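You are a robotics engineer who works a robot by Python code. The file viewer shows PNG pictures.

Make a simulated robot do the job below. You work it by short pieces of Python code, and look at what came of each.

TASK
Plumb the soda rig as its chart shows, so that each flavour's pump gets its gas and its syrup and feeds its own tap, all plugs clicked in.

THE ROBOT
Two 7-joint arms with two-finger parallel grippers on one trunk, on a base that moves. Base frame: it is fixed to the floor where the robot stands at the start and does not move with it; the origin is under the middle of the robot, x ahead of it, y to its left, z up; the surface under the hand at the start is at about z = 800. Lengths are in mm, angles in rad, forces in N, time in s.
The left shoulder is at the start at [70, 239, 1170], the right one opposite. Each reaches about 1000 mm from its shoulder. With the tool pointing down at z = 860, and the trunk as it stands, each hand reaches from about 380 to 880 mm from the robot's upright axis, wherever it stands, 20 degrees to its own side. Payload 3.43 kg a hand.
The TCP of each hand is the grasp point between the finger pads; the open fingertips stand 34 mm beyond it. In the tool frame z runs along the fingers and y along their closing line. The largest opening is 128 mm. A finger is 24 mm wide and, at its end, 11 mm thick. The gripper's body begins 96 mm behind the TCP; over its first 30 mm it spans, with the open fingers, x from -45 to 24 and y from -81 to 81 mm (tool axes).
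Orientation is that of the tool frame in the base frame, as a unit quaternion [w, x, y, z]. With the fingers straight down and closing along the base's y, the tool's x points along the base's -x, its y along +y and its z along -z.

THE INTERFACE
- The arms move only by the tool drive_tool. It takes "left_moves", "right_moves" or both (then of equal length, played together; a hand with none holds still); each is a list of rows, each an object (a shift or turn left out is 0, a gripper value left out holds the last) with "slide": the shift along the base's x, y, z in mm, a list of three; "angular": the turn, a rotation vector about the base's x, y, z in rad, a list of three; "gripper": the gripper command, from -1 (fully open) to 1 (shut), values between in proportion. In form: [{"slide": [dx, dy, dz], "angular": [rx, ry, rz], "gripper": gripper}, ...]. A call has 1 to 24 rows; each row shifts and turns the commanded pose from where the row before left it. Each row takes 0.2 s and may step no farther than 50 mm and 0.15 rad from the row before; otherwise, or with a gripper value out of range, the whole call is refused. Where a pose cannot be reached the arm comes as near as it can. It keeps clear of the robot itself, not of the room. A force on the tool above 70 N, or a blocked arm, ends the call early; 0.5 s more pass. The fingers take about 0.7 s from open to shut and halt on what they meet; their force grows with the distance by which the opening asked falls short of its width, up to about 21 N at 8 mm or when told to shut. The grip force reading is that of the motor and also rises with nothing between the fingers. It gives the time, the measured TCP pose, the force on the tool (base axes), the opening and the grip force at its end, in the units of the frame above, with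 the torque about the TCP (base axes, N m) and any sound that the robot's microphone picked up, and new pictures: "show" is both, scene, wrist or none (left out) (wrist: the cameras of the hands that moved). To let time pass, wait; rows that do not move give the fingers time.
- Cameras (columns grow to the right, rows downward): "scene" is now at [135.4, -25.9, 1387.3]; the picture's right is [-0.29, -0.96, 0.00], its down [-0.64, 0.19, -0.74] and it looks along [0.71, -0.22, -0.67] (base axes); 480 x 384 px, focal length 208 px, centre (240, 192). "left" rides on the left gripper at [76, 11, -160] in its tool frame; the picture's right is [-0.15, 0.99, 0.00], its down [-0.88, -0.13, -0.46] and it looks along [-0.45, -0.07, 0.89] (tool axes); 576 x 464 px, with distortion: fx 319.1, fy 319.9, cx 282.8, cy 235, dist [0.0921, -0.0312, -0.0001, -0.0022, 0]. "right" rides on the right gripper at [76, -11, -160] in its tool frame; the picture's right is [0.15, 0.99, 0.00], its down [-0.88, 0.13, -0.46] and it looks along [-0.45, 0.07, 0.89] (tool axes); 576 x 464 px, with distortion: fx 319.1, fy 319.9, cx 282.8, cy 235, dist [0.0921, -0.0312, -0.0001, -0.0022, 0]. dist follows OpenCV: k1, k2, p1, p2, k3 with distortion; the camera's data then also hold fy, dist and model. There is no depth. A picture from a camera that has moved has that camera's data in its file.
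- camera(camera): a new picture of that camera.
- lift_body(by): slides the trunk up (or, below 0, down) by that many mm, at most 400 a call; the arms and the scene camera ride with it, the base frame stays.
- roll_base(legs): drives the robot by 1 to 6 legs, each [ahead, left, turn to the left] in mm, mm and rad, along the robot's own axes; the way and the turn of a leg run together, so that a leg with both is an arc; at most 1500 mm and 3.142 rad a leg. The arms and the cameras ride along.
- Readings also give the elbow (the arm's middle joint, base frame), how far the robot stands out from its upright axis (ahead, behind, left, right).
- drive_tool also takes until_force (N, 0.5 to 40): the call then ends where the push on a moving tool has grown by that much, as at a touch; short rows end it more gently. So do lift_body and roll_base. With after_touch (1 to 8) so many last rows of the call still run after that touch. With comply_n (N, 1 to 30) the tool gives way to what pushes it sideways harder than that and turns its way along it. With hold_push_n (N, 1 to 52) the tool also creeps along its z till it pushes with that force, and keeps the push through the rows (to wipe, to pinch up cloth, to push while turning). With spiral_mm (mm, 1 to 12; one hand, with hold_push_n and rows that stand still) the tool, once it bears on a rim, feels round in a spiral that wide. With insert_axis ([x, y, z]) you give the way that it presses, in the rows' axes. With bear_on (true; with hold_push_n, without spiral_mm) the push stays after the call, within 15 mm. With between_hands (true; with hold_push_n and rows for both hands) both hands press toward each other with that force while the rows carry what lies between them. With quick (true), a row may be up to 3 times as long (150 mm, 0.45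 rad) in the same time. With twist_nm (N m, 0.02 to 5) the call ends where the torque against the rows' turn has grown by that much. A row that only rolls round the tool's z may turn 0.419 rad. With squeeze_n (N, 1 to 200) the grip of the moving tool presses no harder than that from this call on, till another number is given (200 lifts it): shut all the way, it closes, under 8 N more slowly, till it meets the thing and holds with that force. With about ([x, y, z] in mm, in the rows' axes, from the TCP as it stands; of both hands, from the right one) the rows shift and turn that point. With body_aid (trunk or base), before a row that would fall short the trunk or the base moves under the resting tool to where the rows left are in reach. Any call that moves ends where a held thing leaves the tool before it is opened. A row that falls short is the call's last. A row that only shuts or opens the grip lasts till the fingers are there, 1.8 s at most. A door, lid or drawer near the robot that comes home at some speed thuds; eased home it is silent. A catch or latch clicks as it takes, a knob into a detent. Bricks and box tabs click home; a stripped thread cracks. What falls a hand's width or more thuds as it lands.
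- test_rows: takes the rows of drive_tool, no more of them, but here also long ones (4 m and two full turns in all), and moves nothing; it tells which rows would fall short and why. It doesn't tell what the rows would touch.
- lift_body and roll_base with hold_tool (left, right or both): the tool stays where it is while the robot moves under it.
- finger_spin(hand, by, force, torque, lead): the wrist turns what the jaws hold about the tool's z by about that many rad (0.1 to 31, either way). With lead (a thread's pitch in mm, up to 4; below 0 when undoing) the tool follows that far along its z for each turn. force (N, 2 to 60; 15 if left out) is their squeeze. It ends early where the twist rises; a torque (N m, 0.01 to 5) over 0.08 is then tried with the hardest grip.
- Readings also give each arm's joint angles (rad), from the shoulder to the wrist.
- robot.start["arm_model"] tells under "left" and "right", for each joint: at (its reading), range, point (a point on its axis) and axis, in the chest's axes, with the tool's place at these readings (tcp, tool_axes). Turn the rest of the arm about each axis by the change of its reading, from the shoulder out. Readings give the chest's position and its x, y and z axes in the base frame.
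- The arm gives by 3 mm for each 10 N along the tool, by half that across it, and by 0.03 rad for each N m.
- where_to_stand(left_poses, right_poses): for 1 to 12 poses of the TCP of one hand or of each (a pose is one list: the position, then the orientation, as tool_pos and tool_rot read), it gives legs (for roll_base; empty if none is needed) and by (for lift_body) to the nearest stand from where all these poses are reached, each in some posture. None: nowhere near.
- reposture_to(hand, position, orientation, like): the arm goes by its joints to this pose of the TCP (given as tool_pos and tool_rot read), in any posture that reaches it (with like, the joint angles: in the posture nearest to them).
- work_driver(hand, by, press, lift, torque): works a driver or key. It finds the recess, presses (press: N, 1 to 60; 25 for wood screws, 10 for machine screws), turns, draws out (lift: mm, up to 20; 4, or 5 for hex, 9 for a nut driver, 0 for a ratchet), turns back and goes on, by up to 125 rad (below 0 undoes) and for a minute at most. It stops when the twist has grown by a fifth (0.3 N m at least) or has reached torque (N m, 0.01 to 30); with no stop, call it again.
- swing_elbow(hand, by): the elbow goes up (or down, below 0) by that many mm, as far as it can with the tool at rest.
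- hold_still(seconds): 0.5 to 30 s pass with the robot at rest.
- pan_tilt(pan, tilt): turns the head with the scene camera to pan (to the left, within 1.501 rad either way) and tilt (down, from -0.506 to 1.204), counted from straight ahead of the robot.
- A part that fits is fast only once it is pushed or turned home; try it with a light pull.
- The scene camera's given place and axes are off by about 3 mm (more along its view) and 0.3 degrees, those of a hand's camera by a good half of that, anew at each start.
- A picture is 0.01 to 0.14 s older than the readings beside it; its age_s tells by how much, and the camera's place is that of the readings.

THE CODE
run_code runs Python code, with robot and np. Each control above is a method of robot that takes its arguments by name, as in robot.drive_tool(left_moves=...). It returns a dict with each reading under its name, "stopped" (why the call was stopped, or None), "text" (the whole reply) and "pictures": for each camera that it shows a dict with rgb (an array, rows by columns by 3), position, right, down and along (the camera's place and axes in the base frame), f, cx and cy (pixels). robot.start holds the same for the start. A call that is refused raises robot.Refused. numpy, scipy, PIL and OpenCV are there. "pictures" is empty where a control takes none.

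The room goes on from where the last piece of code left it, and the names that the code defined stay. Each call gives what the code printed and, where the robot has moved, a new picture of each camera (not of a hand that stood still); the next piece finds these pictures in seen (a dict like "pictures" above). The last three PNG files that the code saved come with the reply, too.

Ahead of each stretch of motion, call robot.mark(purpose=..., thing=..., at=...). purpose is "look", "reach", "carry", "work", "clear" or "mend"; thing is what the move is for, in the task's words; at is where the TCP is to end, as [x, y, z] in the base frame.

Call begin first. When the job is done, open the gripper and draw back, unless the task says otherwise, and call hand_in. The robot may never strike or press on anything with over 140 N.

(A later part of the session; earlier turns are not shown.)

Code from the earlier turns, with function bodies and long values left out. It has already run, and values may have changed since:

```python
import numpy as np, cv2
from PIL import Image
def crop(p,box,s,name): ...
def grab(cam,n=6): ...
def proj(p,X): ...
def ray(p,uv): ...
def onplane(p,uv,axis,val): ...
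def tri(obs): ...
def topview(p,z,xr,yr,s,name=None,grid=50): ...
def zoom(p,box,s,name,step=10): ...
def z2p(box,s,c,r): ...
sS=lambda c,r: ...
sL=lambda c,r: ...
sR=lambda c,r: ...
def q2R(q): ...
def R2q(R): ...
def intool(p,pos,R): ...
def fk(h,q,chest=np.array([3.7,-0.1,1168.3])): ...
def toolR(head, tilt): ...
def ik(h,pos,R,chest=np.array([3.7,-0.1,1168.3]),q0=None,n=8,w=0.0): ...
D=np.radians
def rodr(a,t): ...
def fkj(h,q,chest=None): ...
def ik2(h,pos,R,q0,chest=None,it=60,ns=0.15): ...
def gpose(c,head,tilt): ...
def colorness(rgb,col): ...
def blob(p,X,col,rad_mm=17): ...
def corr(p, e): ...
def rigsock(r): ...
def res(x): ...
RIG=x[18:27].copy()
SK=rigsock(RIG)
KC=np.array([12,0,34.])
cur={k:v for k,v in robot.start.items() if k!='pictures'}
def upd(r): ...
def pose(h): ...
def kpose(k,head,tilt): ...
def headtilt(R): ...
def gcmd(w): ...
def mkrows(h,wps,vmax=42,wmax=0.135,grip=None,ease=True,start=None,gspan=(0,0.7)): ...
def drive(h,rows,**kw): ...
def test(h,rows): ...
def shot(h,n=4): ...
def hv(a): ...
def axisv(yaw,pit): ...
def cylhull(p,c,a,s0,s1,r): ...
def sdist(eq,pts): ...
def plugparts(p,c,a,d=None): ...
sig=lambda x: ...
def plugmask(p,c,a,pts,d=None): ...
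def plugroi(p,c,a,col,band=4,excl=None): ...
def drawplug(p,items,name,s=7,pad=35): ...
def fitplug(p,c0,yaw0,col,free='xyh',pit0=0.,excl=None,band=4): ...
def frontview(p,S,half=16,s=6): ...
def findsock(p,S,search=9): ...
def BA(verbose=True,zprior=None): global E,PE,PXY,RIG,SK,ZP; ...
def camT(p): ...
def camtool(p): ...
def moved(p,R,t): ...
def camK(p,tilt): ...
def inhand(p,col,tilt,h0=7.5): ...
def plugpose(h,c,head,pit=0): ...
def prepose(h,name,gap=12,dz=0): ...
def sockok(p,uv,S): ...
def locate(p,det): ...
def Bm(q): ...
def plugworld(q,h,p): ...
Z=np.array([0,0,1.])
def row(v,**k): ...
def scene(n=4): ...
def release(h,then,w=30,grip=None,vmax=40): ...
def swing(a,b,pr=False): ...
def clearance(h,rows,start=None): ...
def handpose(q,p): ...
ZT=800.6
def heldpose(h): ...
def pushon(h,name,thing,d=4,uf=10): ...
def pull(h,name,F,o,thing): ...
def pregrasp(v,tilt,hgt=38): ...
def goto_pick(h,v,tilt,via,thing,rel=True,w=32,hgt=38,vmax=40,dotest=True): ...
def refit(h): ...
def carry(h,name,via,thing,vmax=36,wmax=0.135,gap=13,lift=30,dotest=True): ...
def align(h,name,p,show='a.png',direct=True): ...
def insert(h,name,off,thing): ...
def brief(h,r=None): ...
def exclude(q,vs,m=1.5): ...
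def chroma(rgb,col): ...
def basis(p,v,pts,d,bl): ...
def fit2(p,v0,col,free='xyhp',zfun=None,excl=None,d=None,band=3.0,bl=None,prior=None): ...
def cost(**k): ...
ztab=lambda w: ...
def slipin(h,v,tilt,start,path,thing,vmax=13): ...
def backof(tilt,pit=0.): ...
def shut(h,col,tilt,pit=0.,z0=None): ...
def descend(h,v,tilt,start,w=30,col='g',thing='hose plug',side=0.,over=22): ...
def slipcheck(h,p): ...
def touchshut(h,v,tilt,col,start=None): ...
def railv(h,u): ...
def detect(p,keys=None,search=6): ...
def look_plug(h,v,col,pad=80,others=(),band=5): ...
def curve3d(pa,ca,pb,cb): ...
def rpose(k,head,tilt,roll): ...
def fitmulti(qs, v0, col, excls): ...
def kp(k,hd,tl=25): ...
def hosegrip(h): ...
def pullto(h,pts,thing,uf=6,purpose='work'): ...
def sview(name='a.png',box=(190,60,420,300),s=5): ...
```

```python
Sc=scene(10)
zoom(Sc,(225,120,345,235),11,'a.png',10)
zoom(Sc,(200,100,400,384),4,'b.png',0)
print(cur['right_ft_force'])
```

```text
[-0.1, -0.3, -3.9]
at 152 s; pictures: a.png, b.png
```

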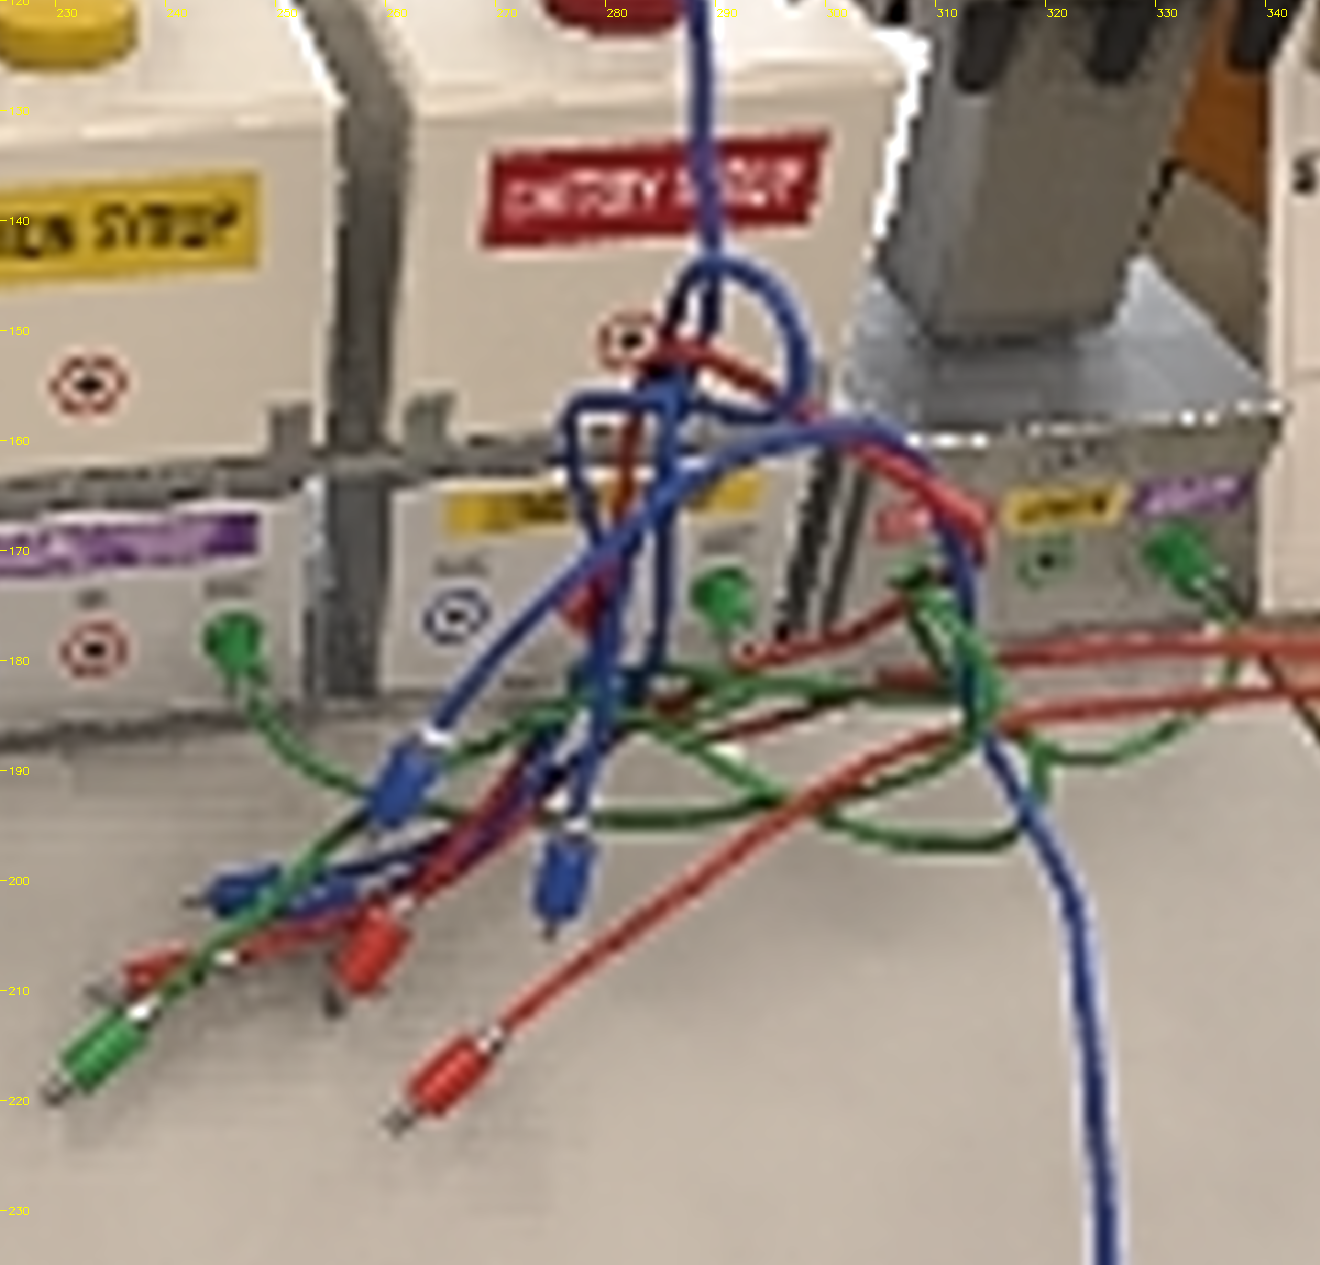

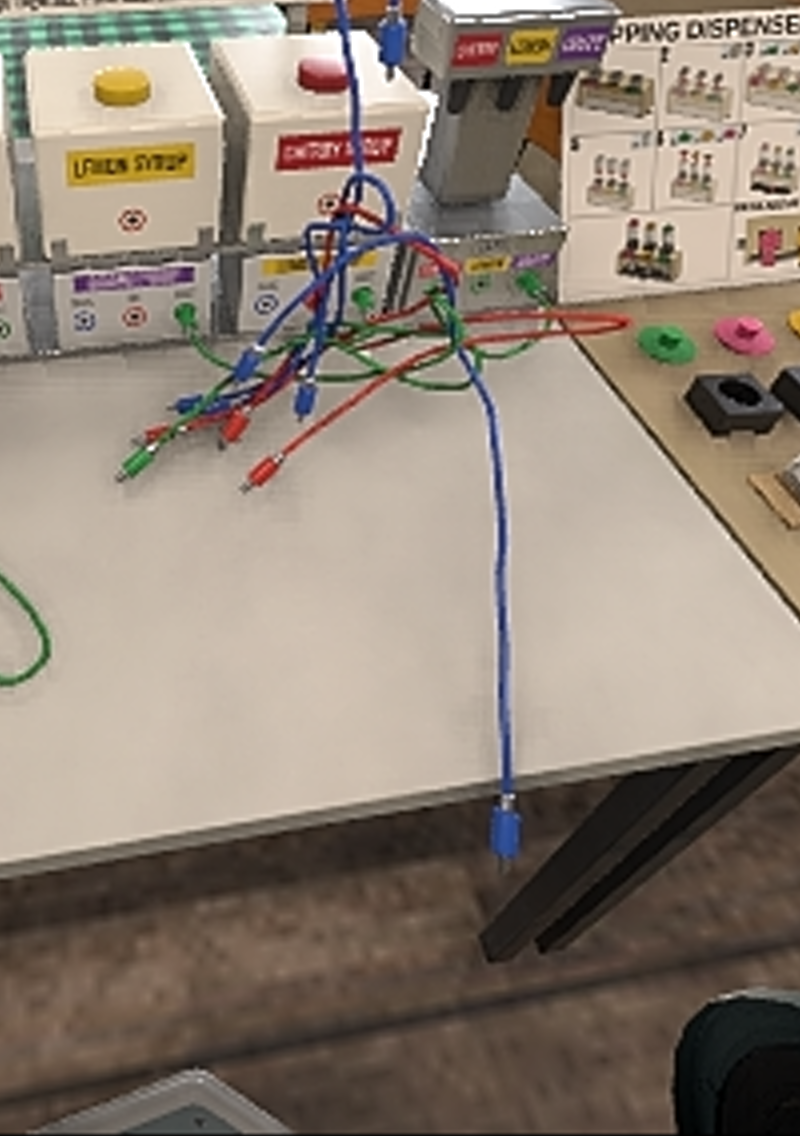

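```python
pullto('right',[(640,-285,1400,50,66)],'blue hose, drawn out of the heap',uf=4.5)
Sc=scene(8)
zoom(Sc,(225,105,345,225),10,'a.png',10)
```

```text
body clear of rig face 1000000000, of table 578
test: every row is in reach
right t=154.0 corner=[ 638.3 -284.8 1398. ] head=50.0 tilt=66.0 roll=-0.1 F=[-0.4, -0.8, -2.7] open=5.3 q=[ 1.71  0.92 -0.64  1.58  1.81 -1.45 -0.04] elbow=[336.1, -570.1, 1228.6] stopped=
at 155 s; pictures: scene, right, a.png
```

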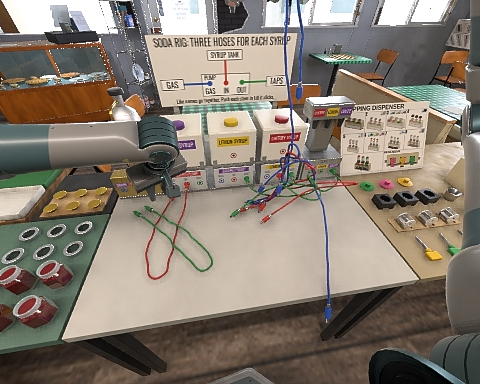

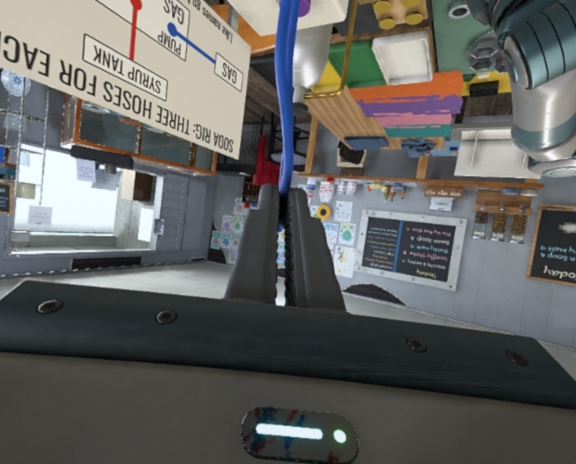

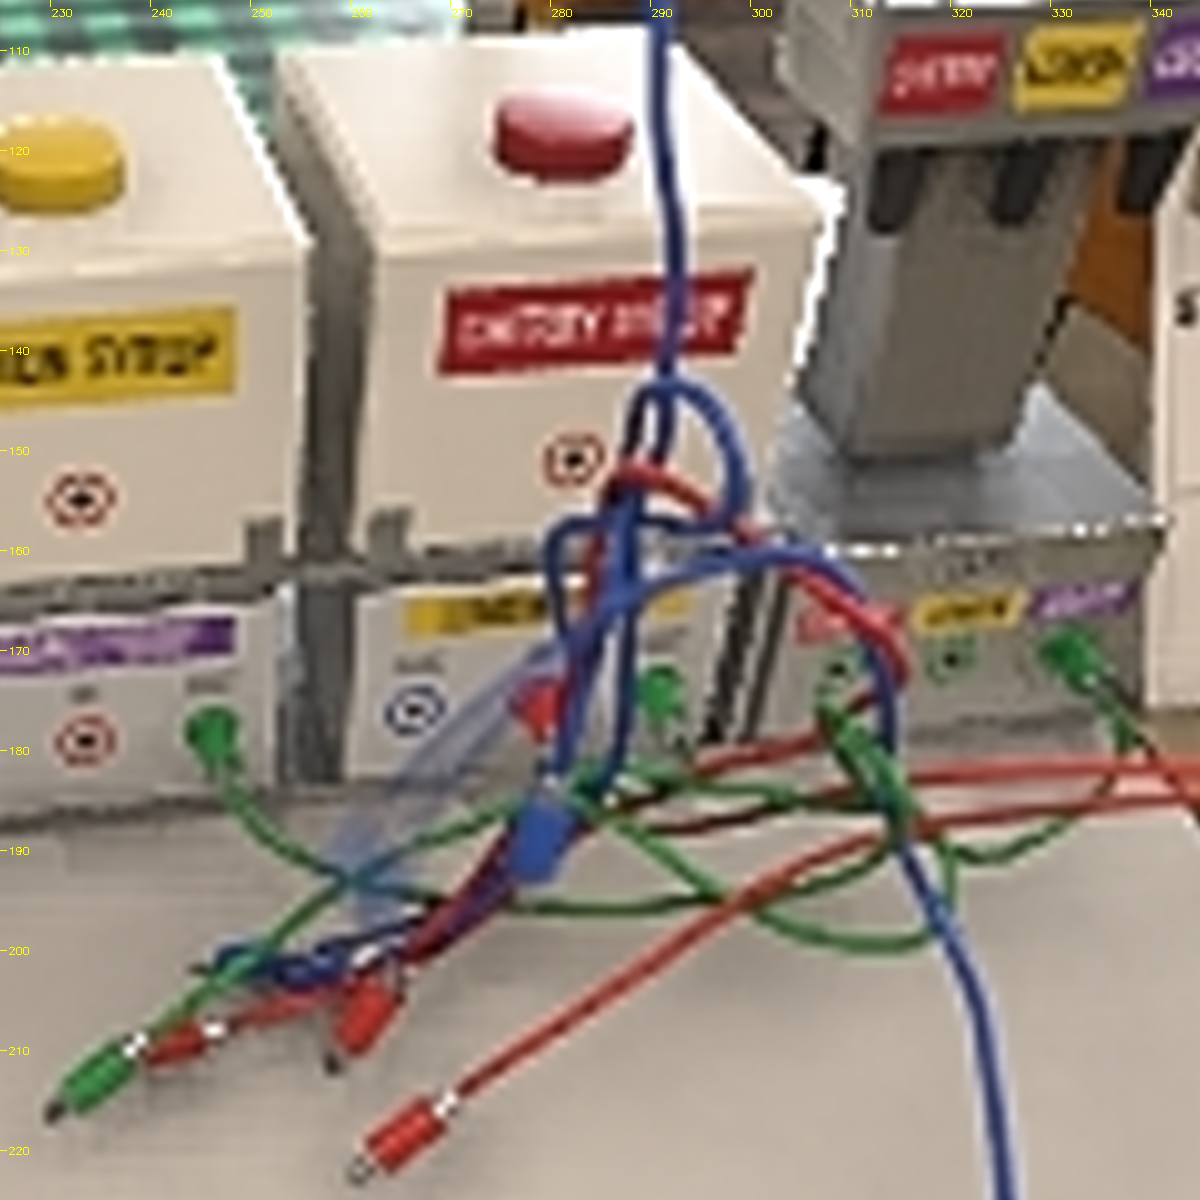

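```python
pullto('right',[(625,-280,1530,50,80)],'blue hose, drawn out of the heap',uf=5)
Sc=scene(8)
zoom(Sc,(225,85,365,235),8,'a.png',10)
```

```text
body clear of rig face 1000000000, of table 614
test: every row is in reach
right t=161.7 corner=[ 625.7 -281.2 1528.4] head=49.8 tilt=79.9 roll=0.3 F=[0.1, -0.6, -4.3] open=5.3 q=[ 1.84  0.85 -0.57  1.46  1.79 -1.37 -0.  ] elbow=[349.5, -551.1, 1276.0] stopped=
at 162 s; pictures: scene, right, a.png
```

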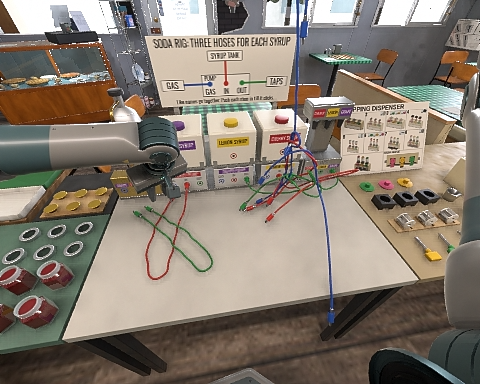

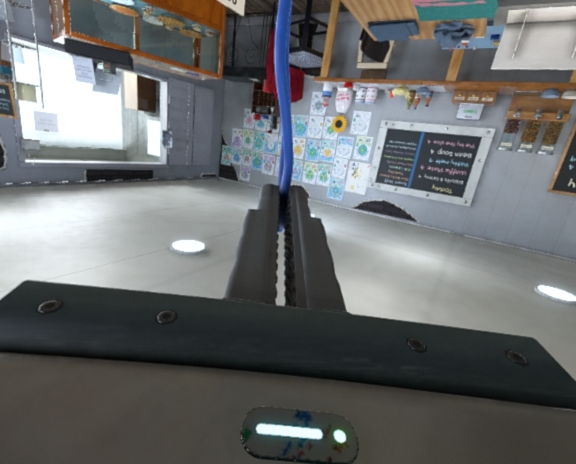

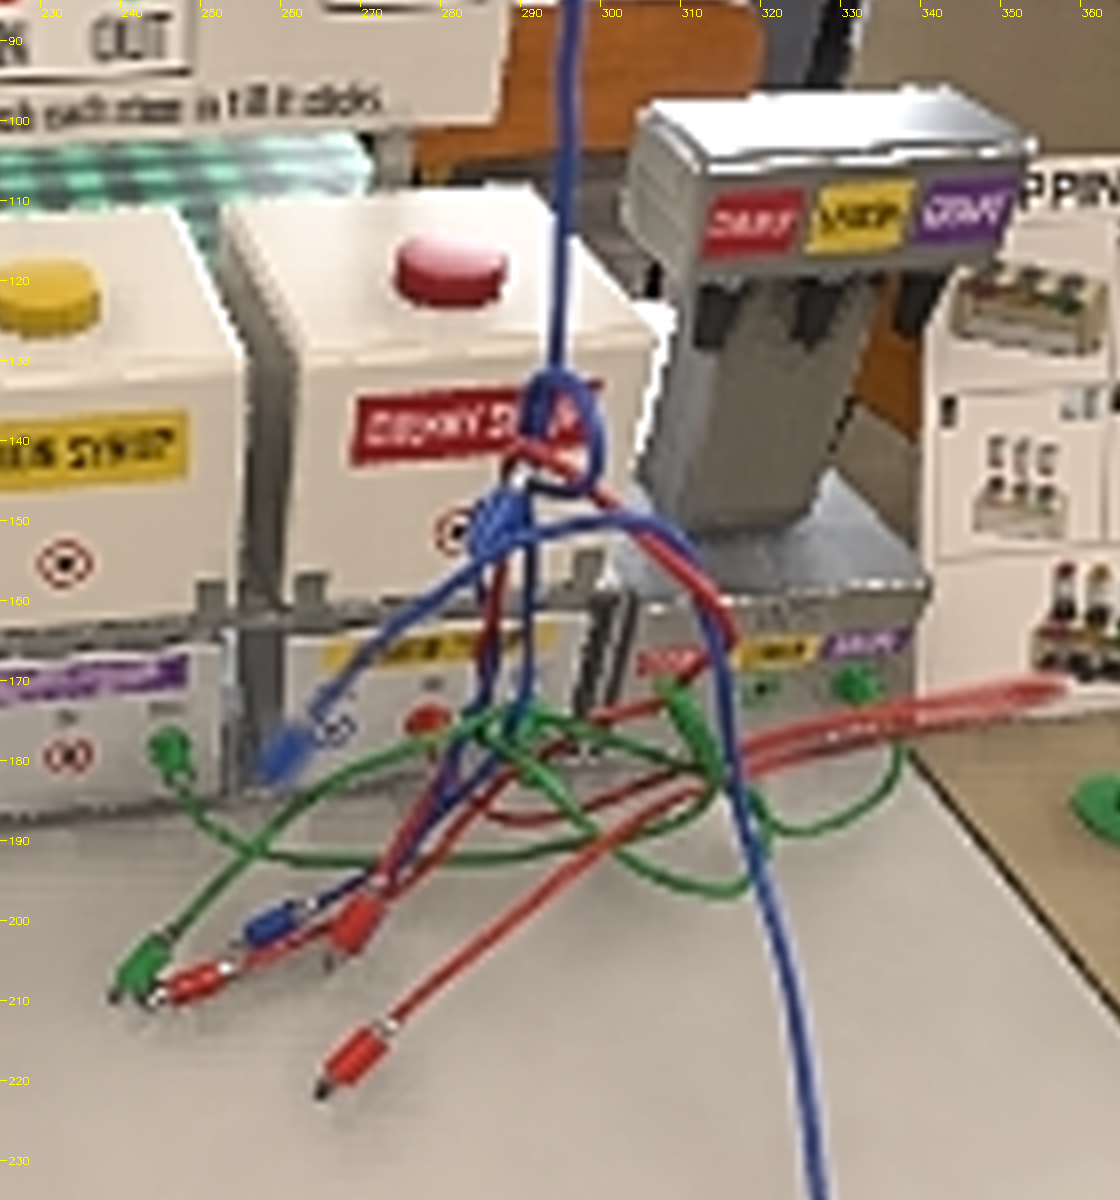

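```python
pullto('right',[(615,-280,1590,50,86)],'blue hose, drawn out of the heap',uf=5)
Sc=scene(8)
zoom(Sc,(225,85,365,235),8,'a.png',10)
```

```text
body clear of rig face 1000000000, of table 694
test: every row is in reach
right t=166.2 corner=[ 614.2 -281.8 1593.5] head=50.0 tilt=86.1 roll=-0.1 F=[0.8, 0.6, -5.2] open=5.3 q=[ 1.94  0.8  -0.57  1.37  1.77 -1.34 -0.  ] elbow=[351.8, -532.4, 1305.3] stopped=
at 167 s; pictures: scene, right, a.png
```

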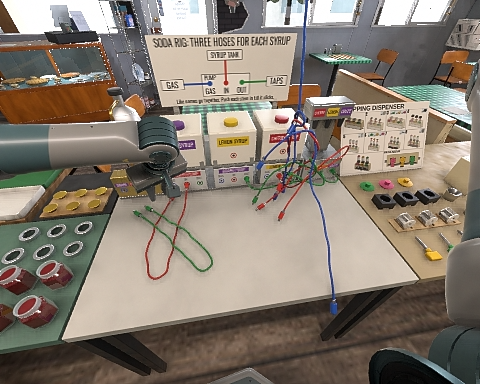

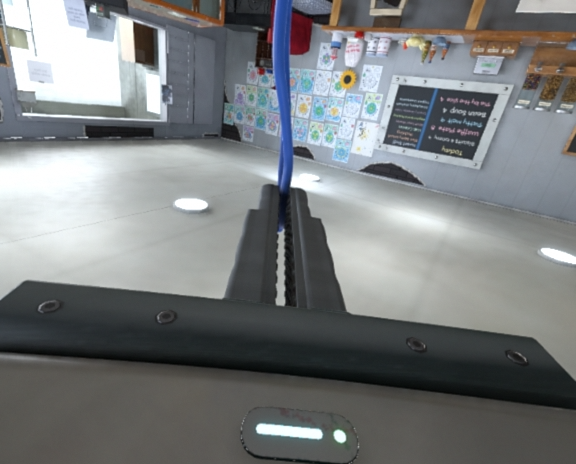

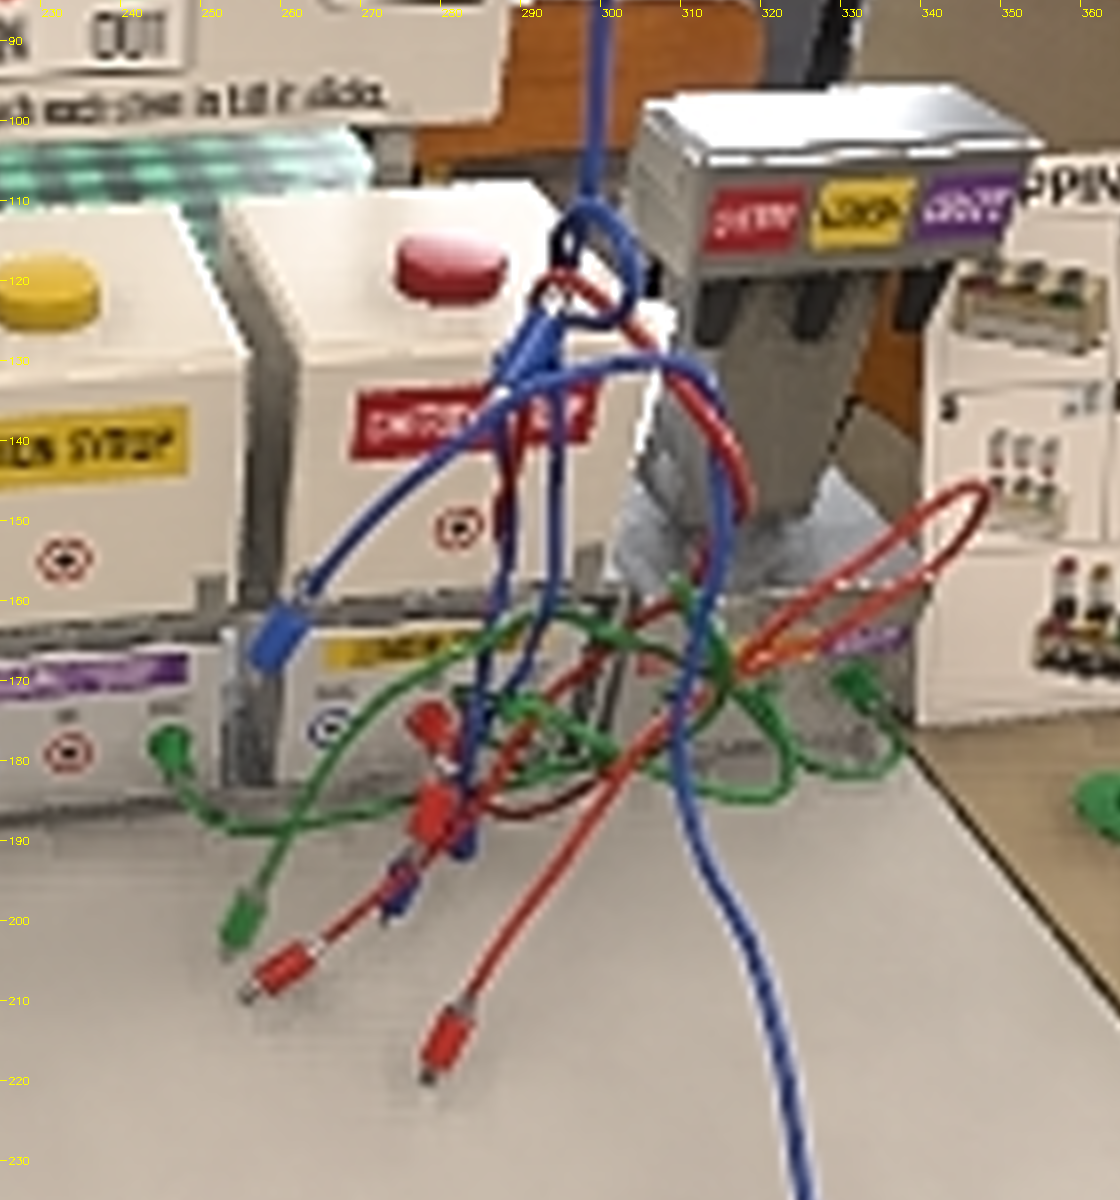

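```python
pullto('right',[(600,-285,1660,50,94)],'blue hose, drawn out of the heap',uf=5)
Sc=scene(8)
zoom(Sc,(225,65,365,225),7.5,'a.png',10)
```

```text
body clear of rig face 1000000000, of table 737
test: every row is in reach
right t=170.7 corner=[ 601.4 -283.3 1659. ] head=50.3 tilt=94.1 roll=-0.2 F=[-0.3, 0.8, -0.3] open=5.3 q=[ 2.    0.76 -0.53  1.3   1.74 -1.28 -0.01] elbow=[350.7, -519.8, 1327.1] stopped=
   extra {'heard': 'thud, thud'}
at 171 s; pictures: scene, right, a.png
```

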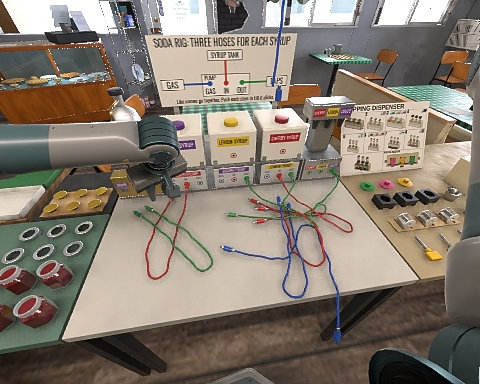

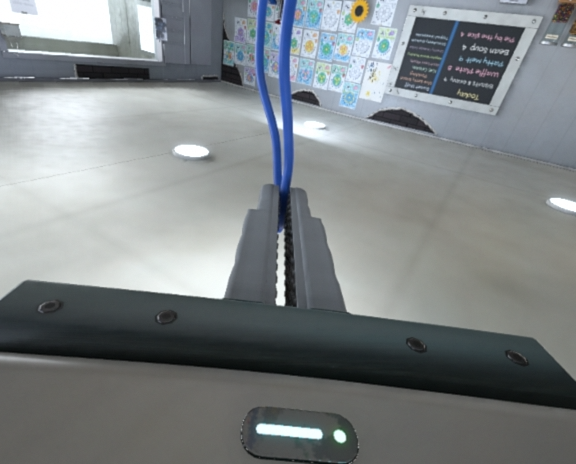

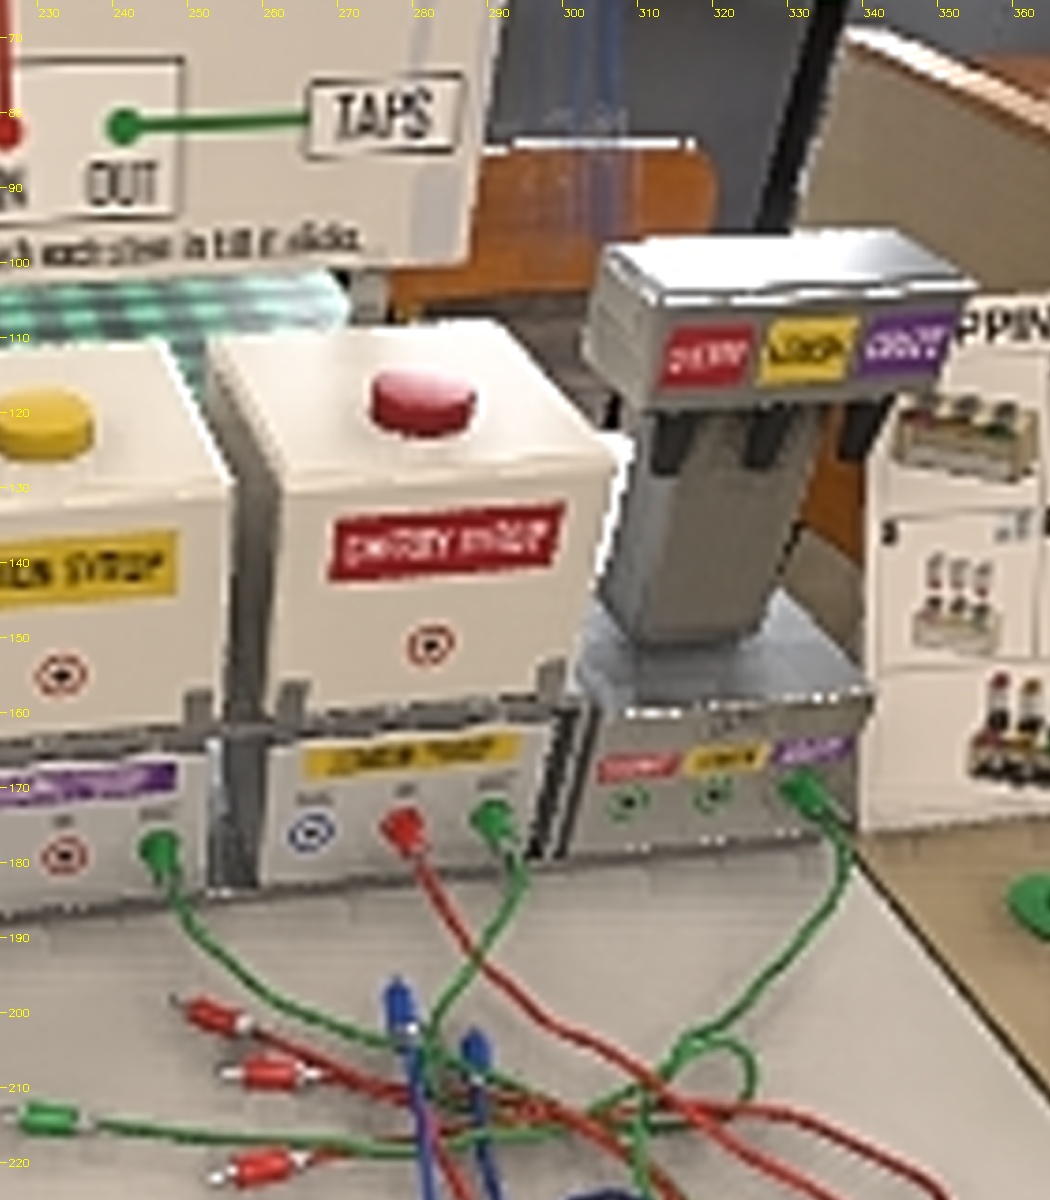

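```python
Sc=scene(10);topview(Sc,807.5,(200,870),(-700,330),1.4,'b.png')
zoom(Sc,(210,170,370,350),7,'a.png',0)
```

```text
at 174 s; pictures: b.png, a.png
```

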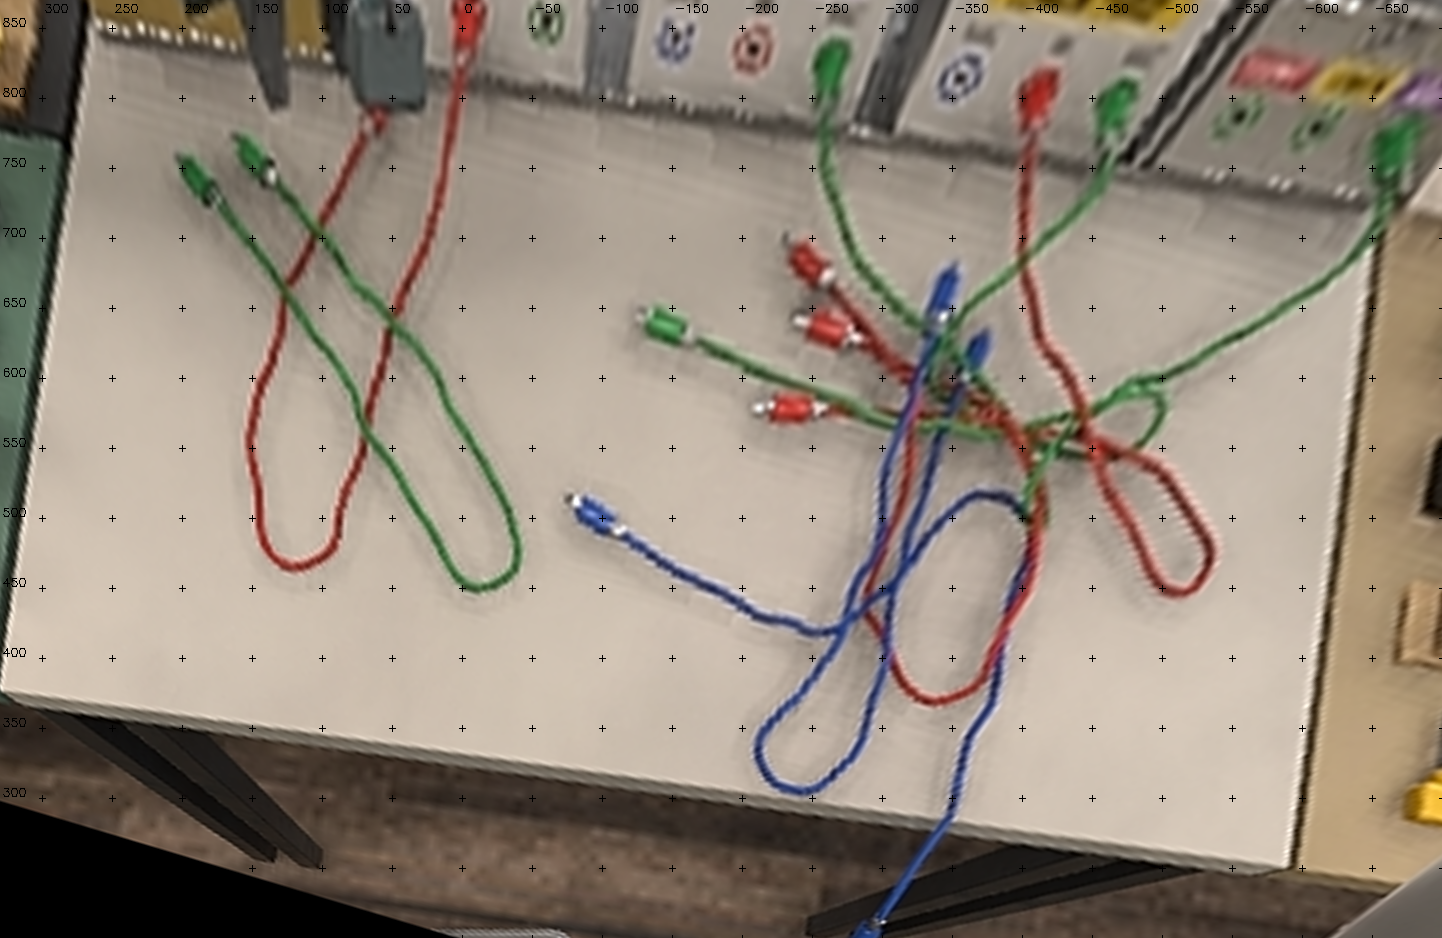

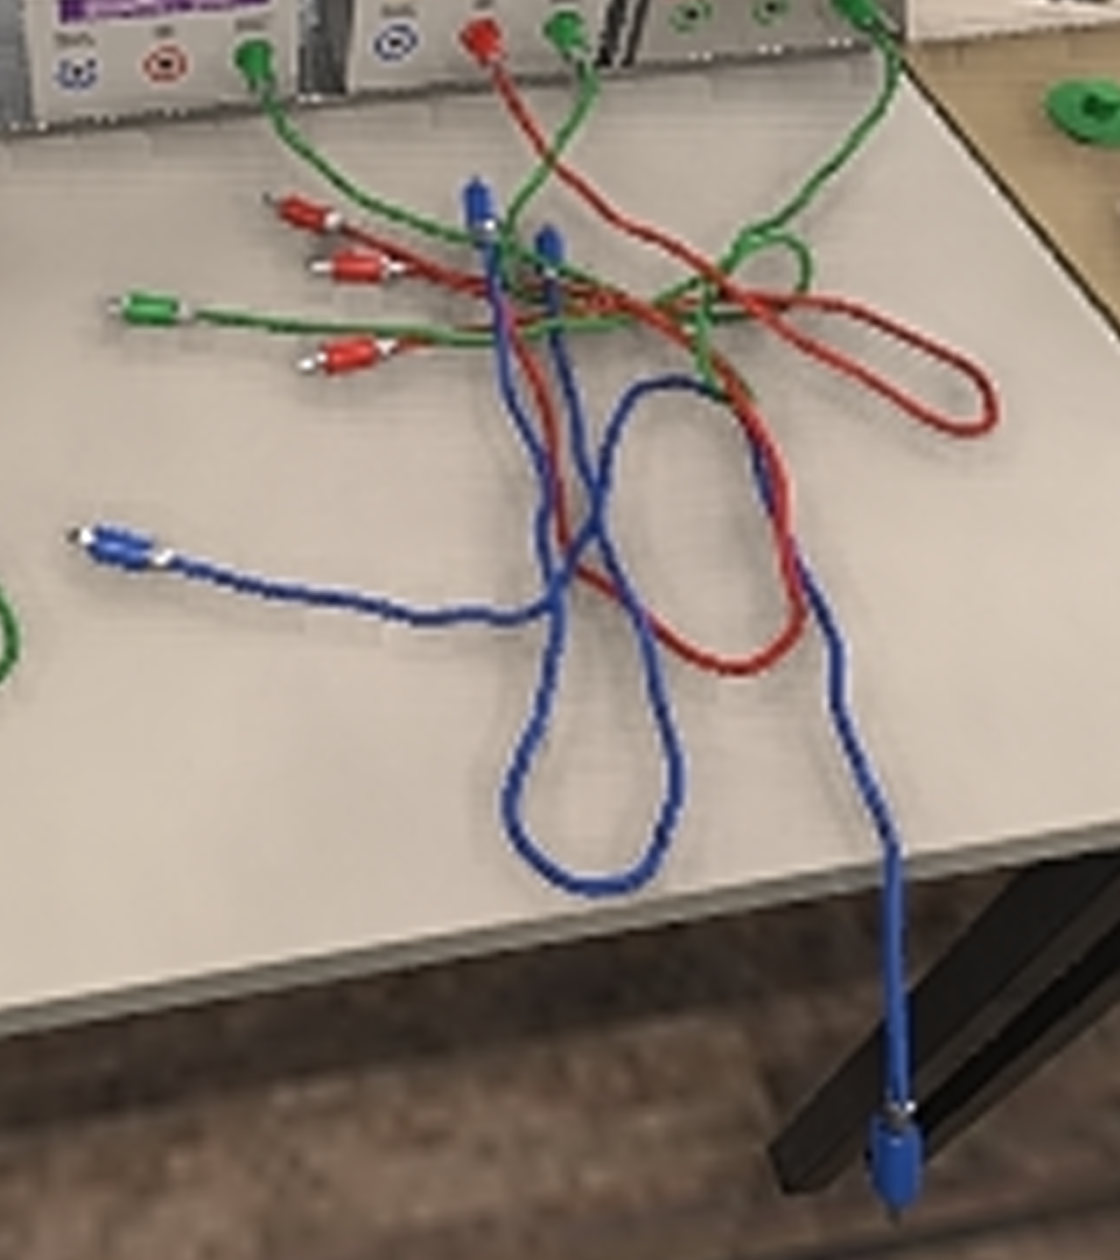

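```python
import inspect
print(pose('right'), pose('left'))
```

```text
(array([ 579.1, -310. , 1668.5]), array([[ 0.04815032, -0.76893593,  0.63751007],
       [ 0.05382171,  0.63932047,  0.76705447],
       [-0.99738898, -0.00262203,  0.07216893]])) (array([633.8,  69.9, 985.7]), array([[-0.78556202, -0.4230361 ,  0.45158915],
       [-0.36556188,  0.90611024,  0.21290549],
       [-0.49925626,  0.00216669, -0.86645167]]))
at 174 s; pictures: none, as the robot has not moved
```

```python
Sc=scene(6)
Image.fromarray(cv2.resize(Sc['rgb'],None,fx=2.5,fy=2.5,interpolation=cv2.INTER_CUBIC)).save('a.png')
topview(Sc,803,(230,900),(-700,420),1.1,'b.png')
pr=shot('right');pl=shot('left')
Image.fromarray(np.hstack([pr['rgb'],pl['rgb']])).save('c.png')
print(Sc['position'],Sc['along']); print(cur.keys())
print(SK)
```

```text
[ 136.68240038  -26.4167263  1382.06215425] [ 0.71008331 -0.21475409 -0.67056869]
dict_keys(['stopped', 'text', 'time_s', 'left_tool_pos', 'left_tool_rot', 'left_ft_force', 'left_torque', 'left_opening', 'left_gripper_force', 'left_joint angles', 'left_elbow', 'right_tool_pos', 'right_tool_rot', 'right_ft_force', 'right_torque', 'right_opening', 'right_gripper_force', 'right_joint angles', 'right_elbow', 'trunk travel left (down, up)', 'robot x, y, heading', 'stands out', 'chest position', 'chest axes', 'head pan, tilt', 'arm_model', "left joints allow a turn about the tool's z of", 'stopped in row 6 (left hand)', 'left_mean force', 'right_mean force', 'heard', "right joints allow a turn about the tool's z of", 'stopped in row 5 (right hand)', 'stopped in row 10 (right hand)', 'a touch in row 4; it went on from row 6', 'stopped in row 11 (right hand)', 'a touch in row 4; it went on from row 5', 'a touch in row 5; it went on from row 6'])
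{'cherry_gas': array([816.70322294,  45.37700877, 848.95293871]), 'cherry_in': array([809.57176165,  -6.25293503, 848.95293871]), 'cherry_out': array([802.44030036, -57.88287882, 848.95293871]), 'grape_gas': array([ 790.65514177, -143.20439304,  848.95293871]), 'grape_in': array([ 783.52368048, -194.83433683,  848.95293871]), 'grape_out': array([ 776.39221919, -246.46428063,  848.95293871]), 'lemon_gas': array([ 764.6070606 , -331.78579484,  848.95293871]), 'lemon_in': array([ 757.47559931, -383.41573864,  848.95293871]), 'lemon_out': array([ 750.34413802, -435.04568243,  848.95293871]), 'tank_grape': array([809.57176165,  -6.25293503, 964.11937933]), 'tank_lemon': array([ 783.52368048, -194.83433683,  964.11937933]), 'tank_cherry': array([ 757.47559931, -383.41573864,  964.11937933]), 'gas_grape': array([842.17973848, 229.82042258, 848.95293871]), 'gas_cherry': array([835.0484907 , 178.19202454, 848.95293871]), 'gas_lemon': array([827.91724292, 126.56362651, 848.95293871]), 'tap_cherry': array([ 739.13011803, -516.23230017,  848.95293871]), 'tap_lemon': array([ 731.99887026, -567.86069821,  848.95293871]), 'tap_grape': array([ 724.86762248, -619.48909624,  848.95293871])}
at 179 s; pictures: a.png, b.png, c.png
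```

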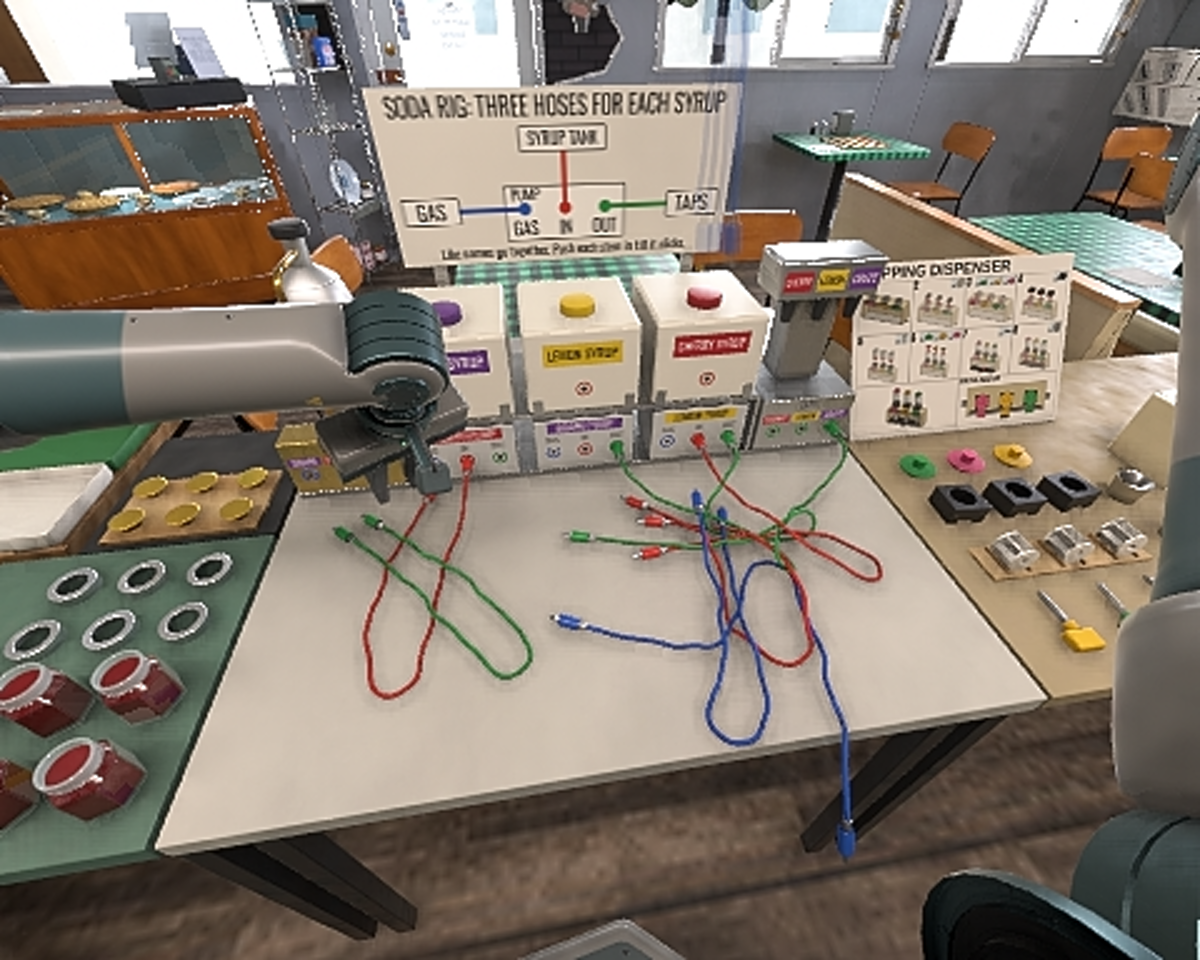

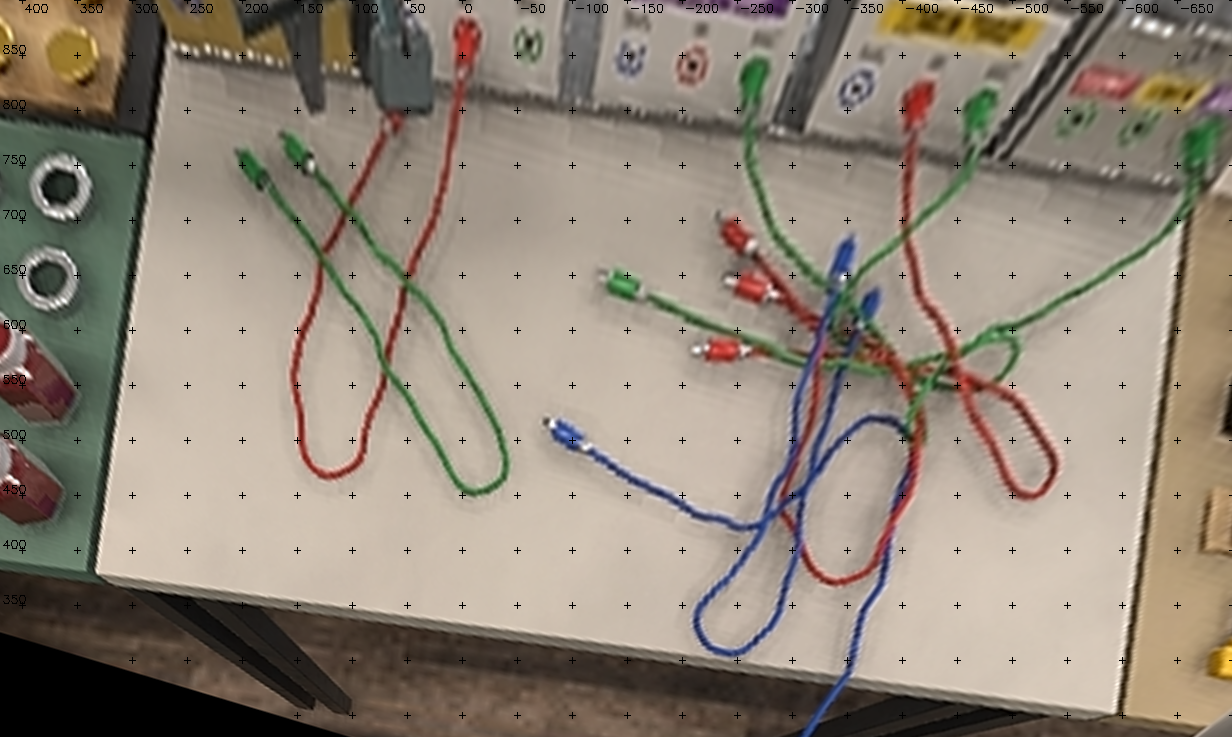

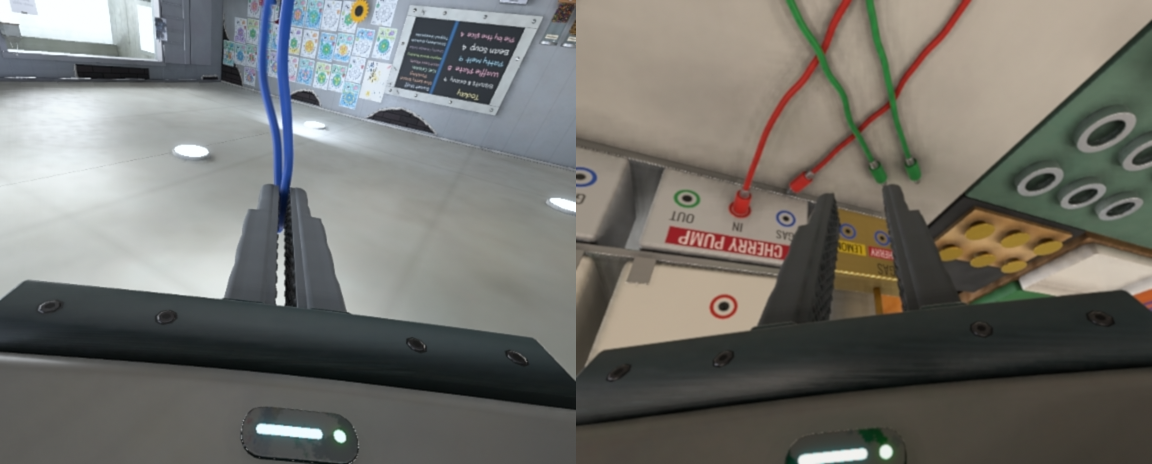

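```python
Sc=scene(8)
zoom(Sc,(215,170,365,310),8,'a.png',0)
print(cur['left_elbow'],cur['right_elbow'],cur['left_joint angles'],cur['right_joint angles'])
print(KC,ZT,RIG)
```

```text
[478.9, 355.6, 1220.8] [350.7, -519.8, 1327.1] [1.707, 0.347, -1.669, 1.902, -1.948, 1.693, -1.168] [1.995, 0.756, -0.529, 1.297, 1.745, -1.276, -0.007]
[12.  0. 34.] 800.6 [ 783.52368048 -194.83433683   -0.13725794  848.95293871  964.11937933   52.12013849  190.37186672  376.56801822   52.11857806]
at 182 s; pictures: a.png
```

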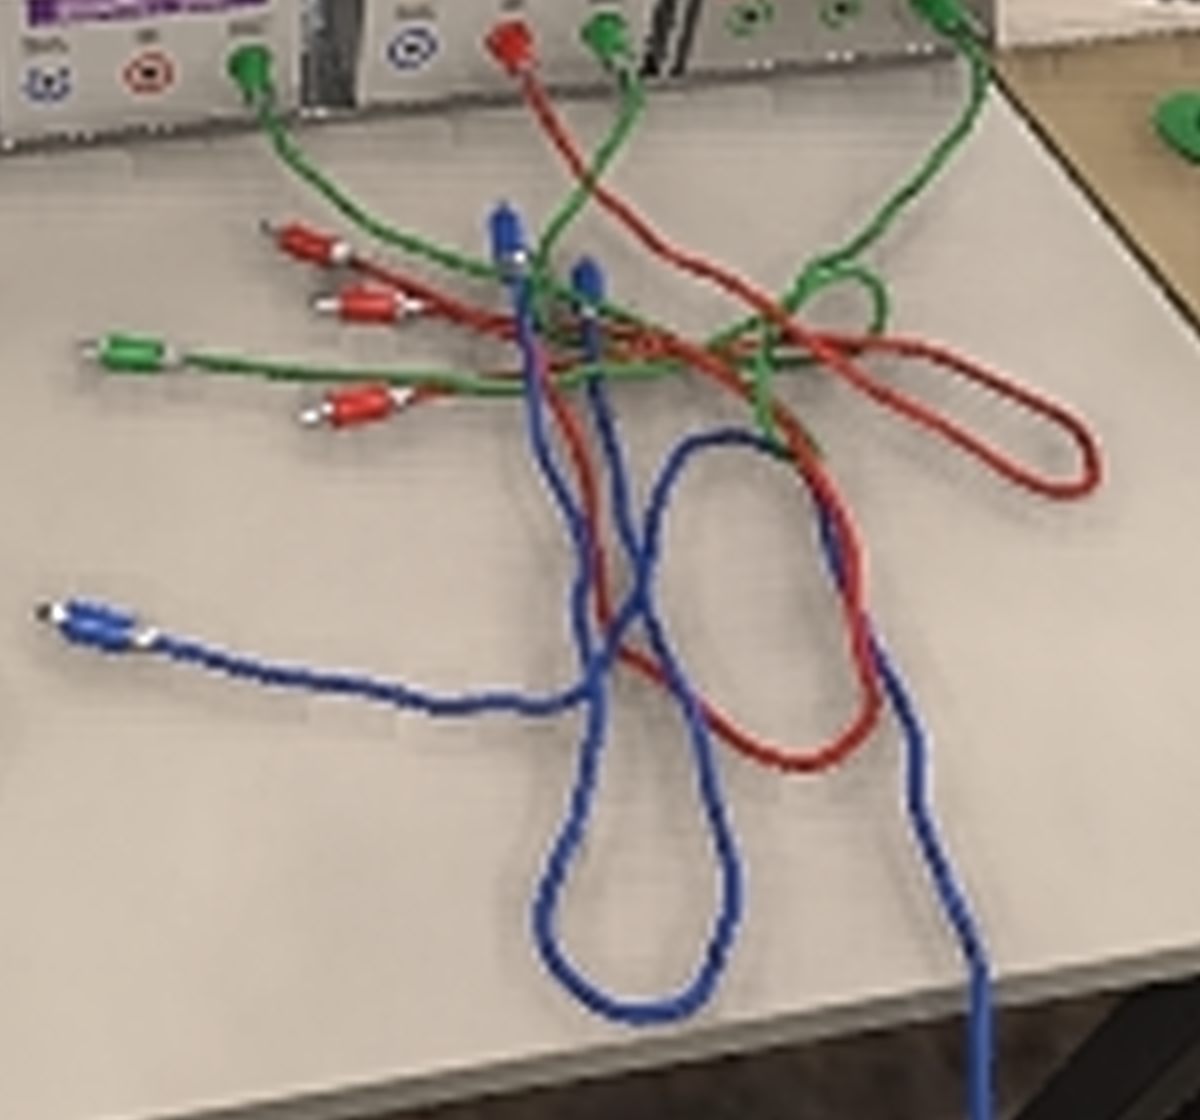

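```python
v=np.array([757,148,807.9,D(42),0.])
vb,e,hp,q=look_plug('left',v,'g',others=[np.array([741,191,807.9,D(37),0.])])
r=goto_pick('left',vb,D(30),[],'green hose plug for cherry pump OUT',rel=False,w=30)
vb,e,hp,q=look_plug('left',vb,'g',others=[np.array([741,191,807.9,D(37),0.])])
```

```text
sockets {'cherry_gas': [0.0, 0.1], 'cherry_out': [0.0, 0.2], 'tank_grape': [-0.1, -0.1], 'gas_cherry': [-0.0, -0.1], 'gas_lemon': [-0.0, -0.1]} shift [-0.4 -0.3  0.4]
  plug [754.3 146.6 807.9] heading, pitch [41.1 -0. ] fit 0.046
6 rows
  body clear of rig face 33, of table 145
test: every row is in reach
left t=189.3 corner=[742.9 139.  839.2] head=40.9 tilt=30.0 roll=-0.1 F=[1.0, 0.3, -0.2] open=29.4 q=[ 1.54  0.34 -1.76  1.5  -2.08  1.55 -1.2 ] elbow=[483.0, 348.7, 1150.2] stopped=
  sockets {'cherry_gas': [0.0, 0.1], 'gas_grape': [-0.1, -0.1]} shift [-0.   0.3  0.6]
  plug [754.6 146.8 808.1] heading, pitch [40.1 -0.7] fit 0.059
at 190 s; pictures: scene, left, b.png
```

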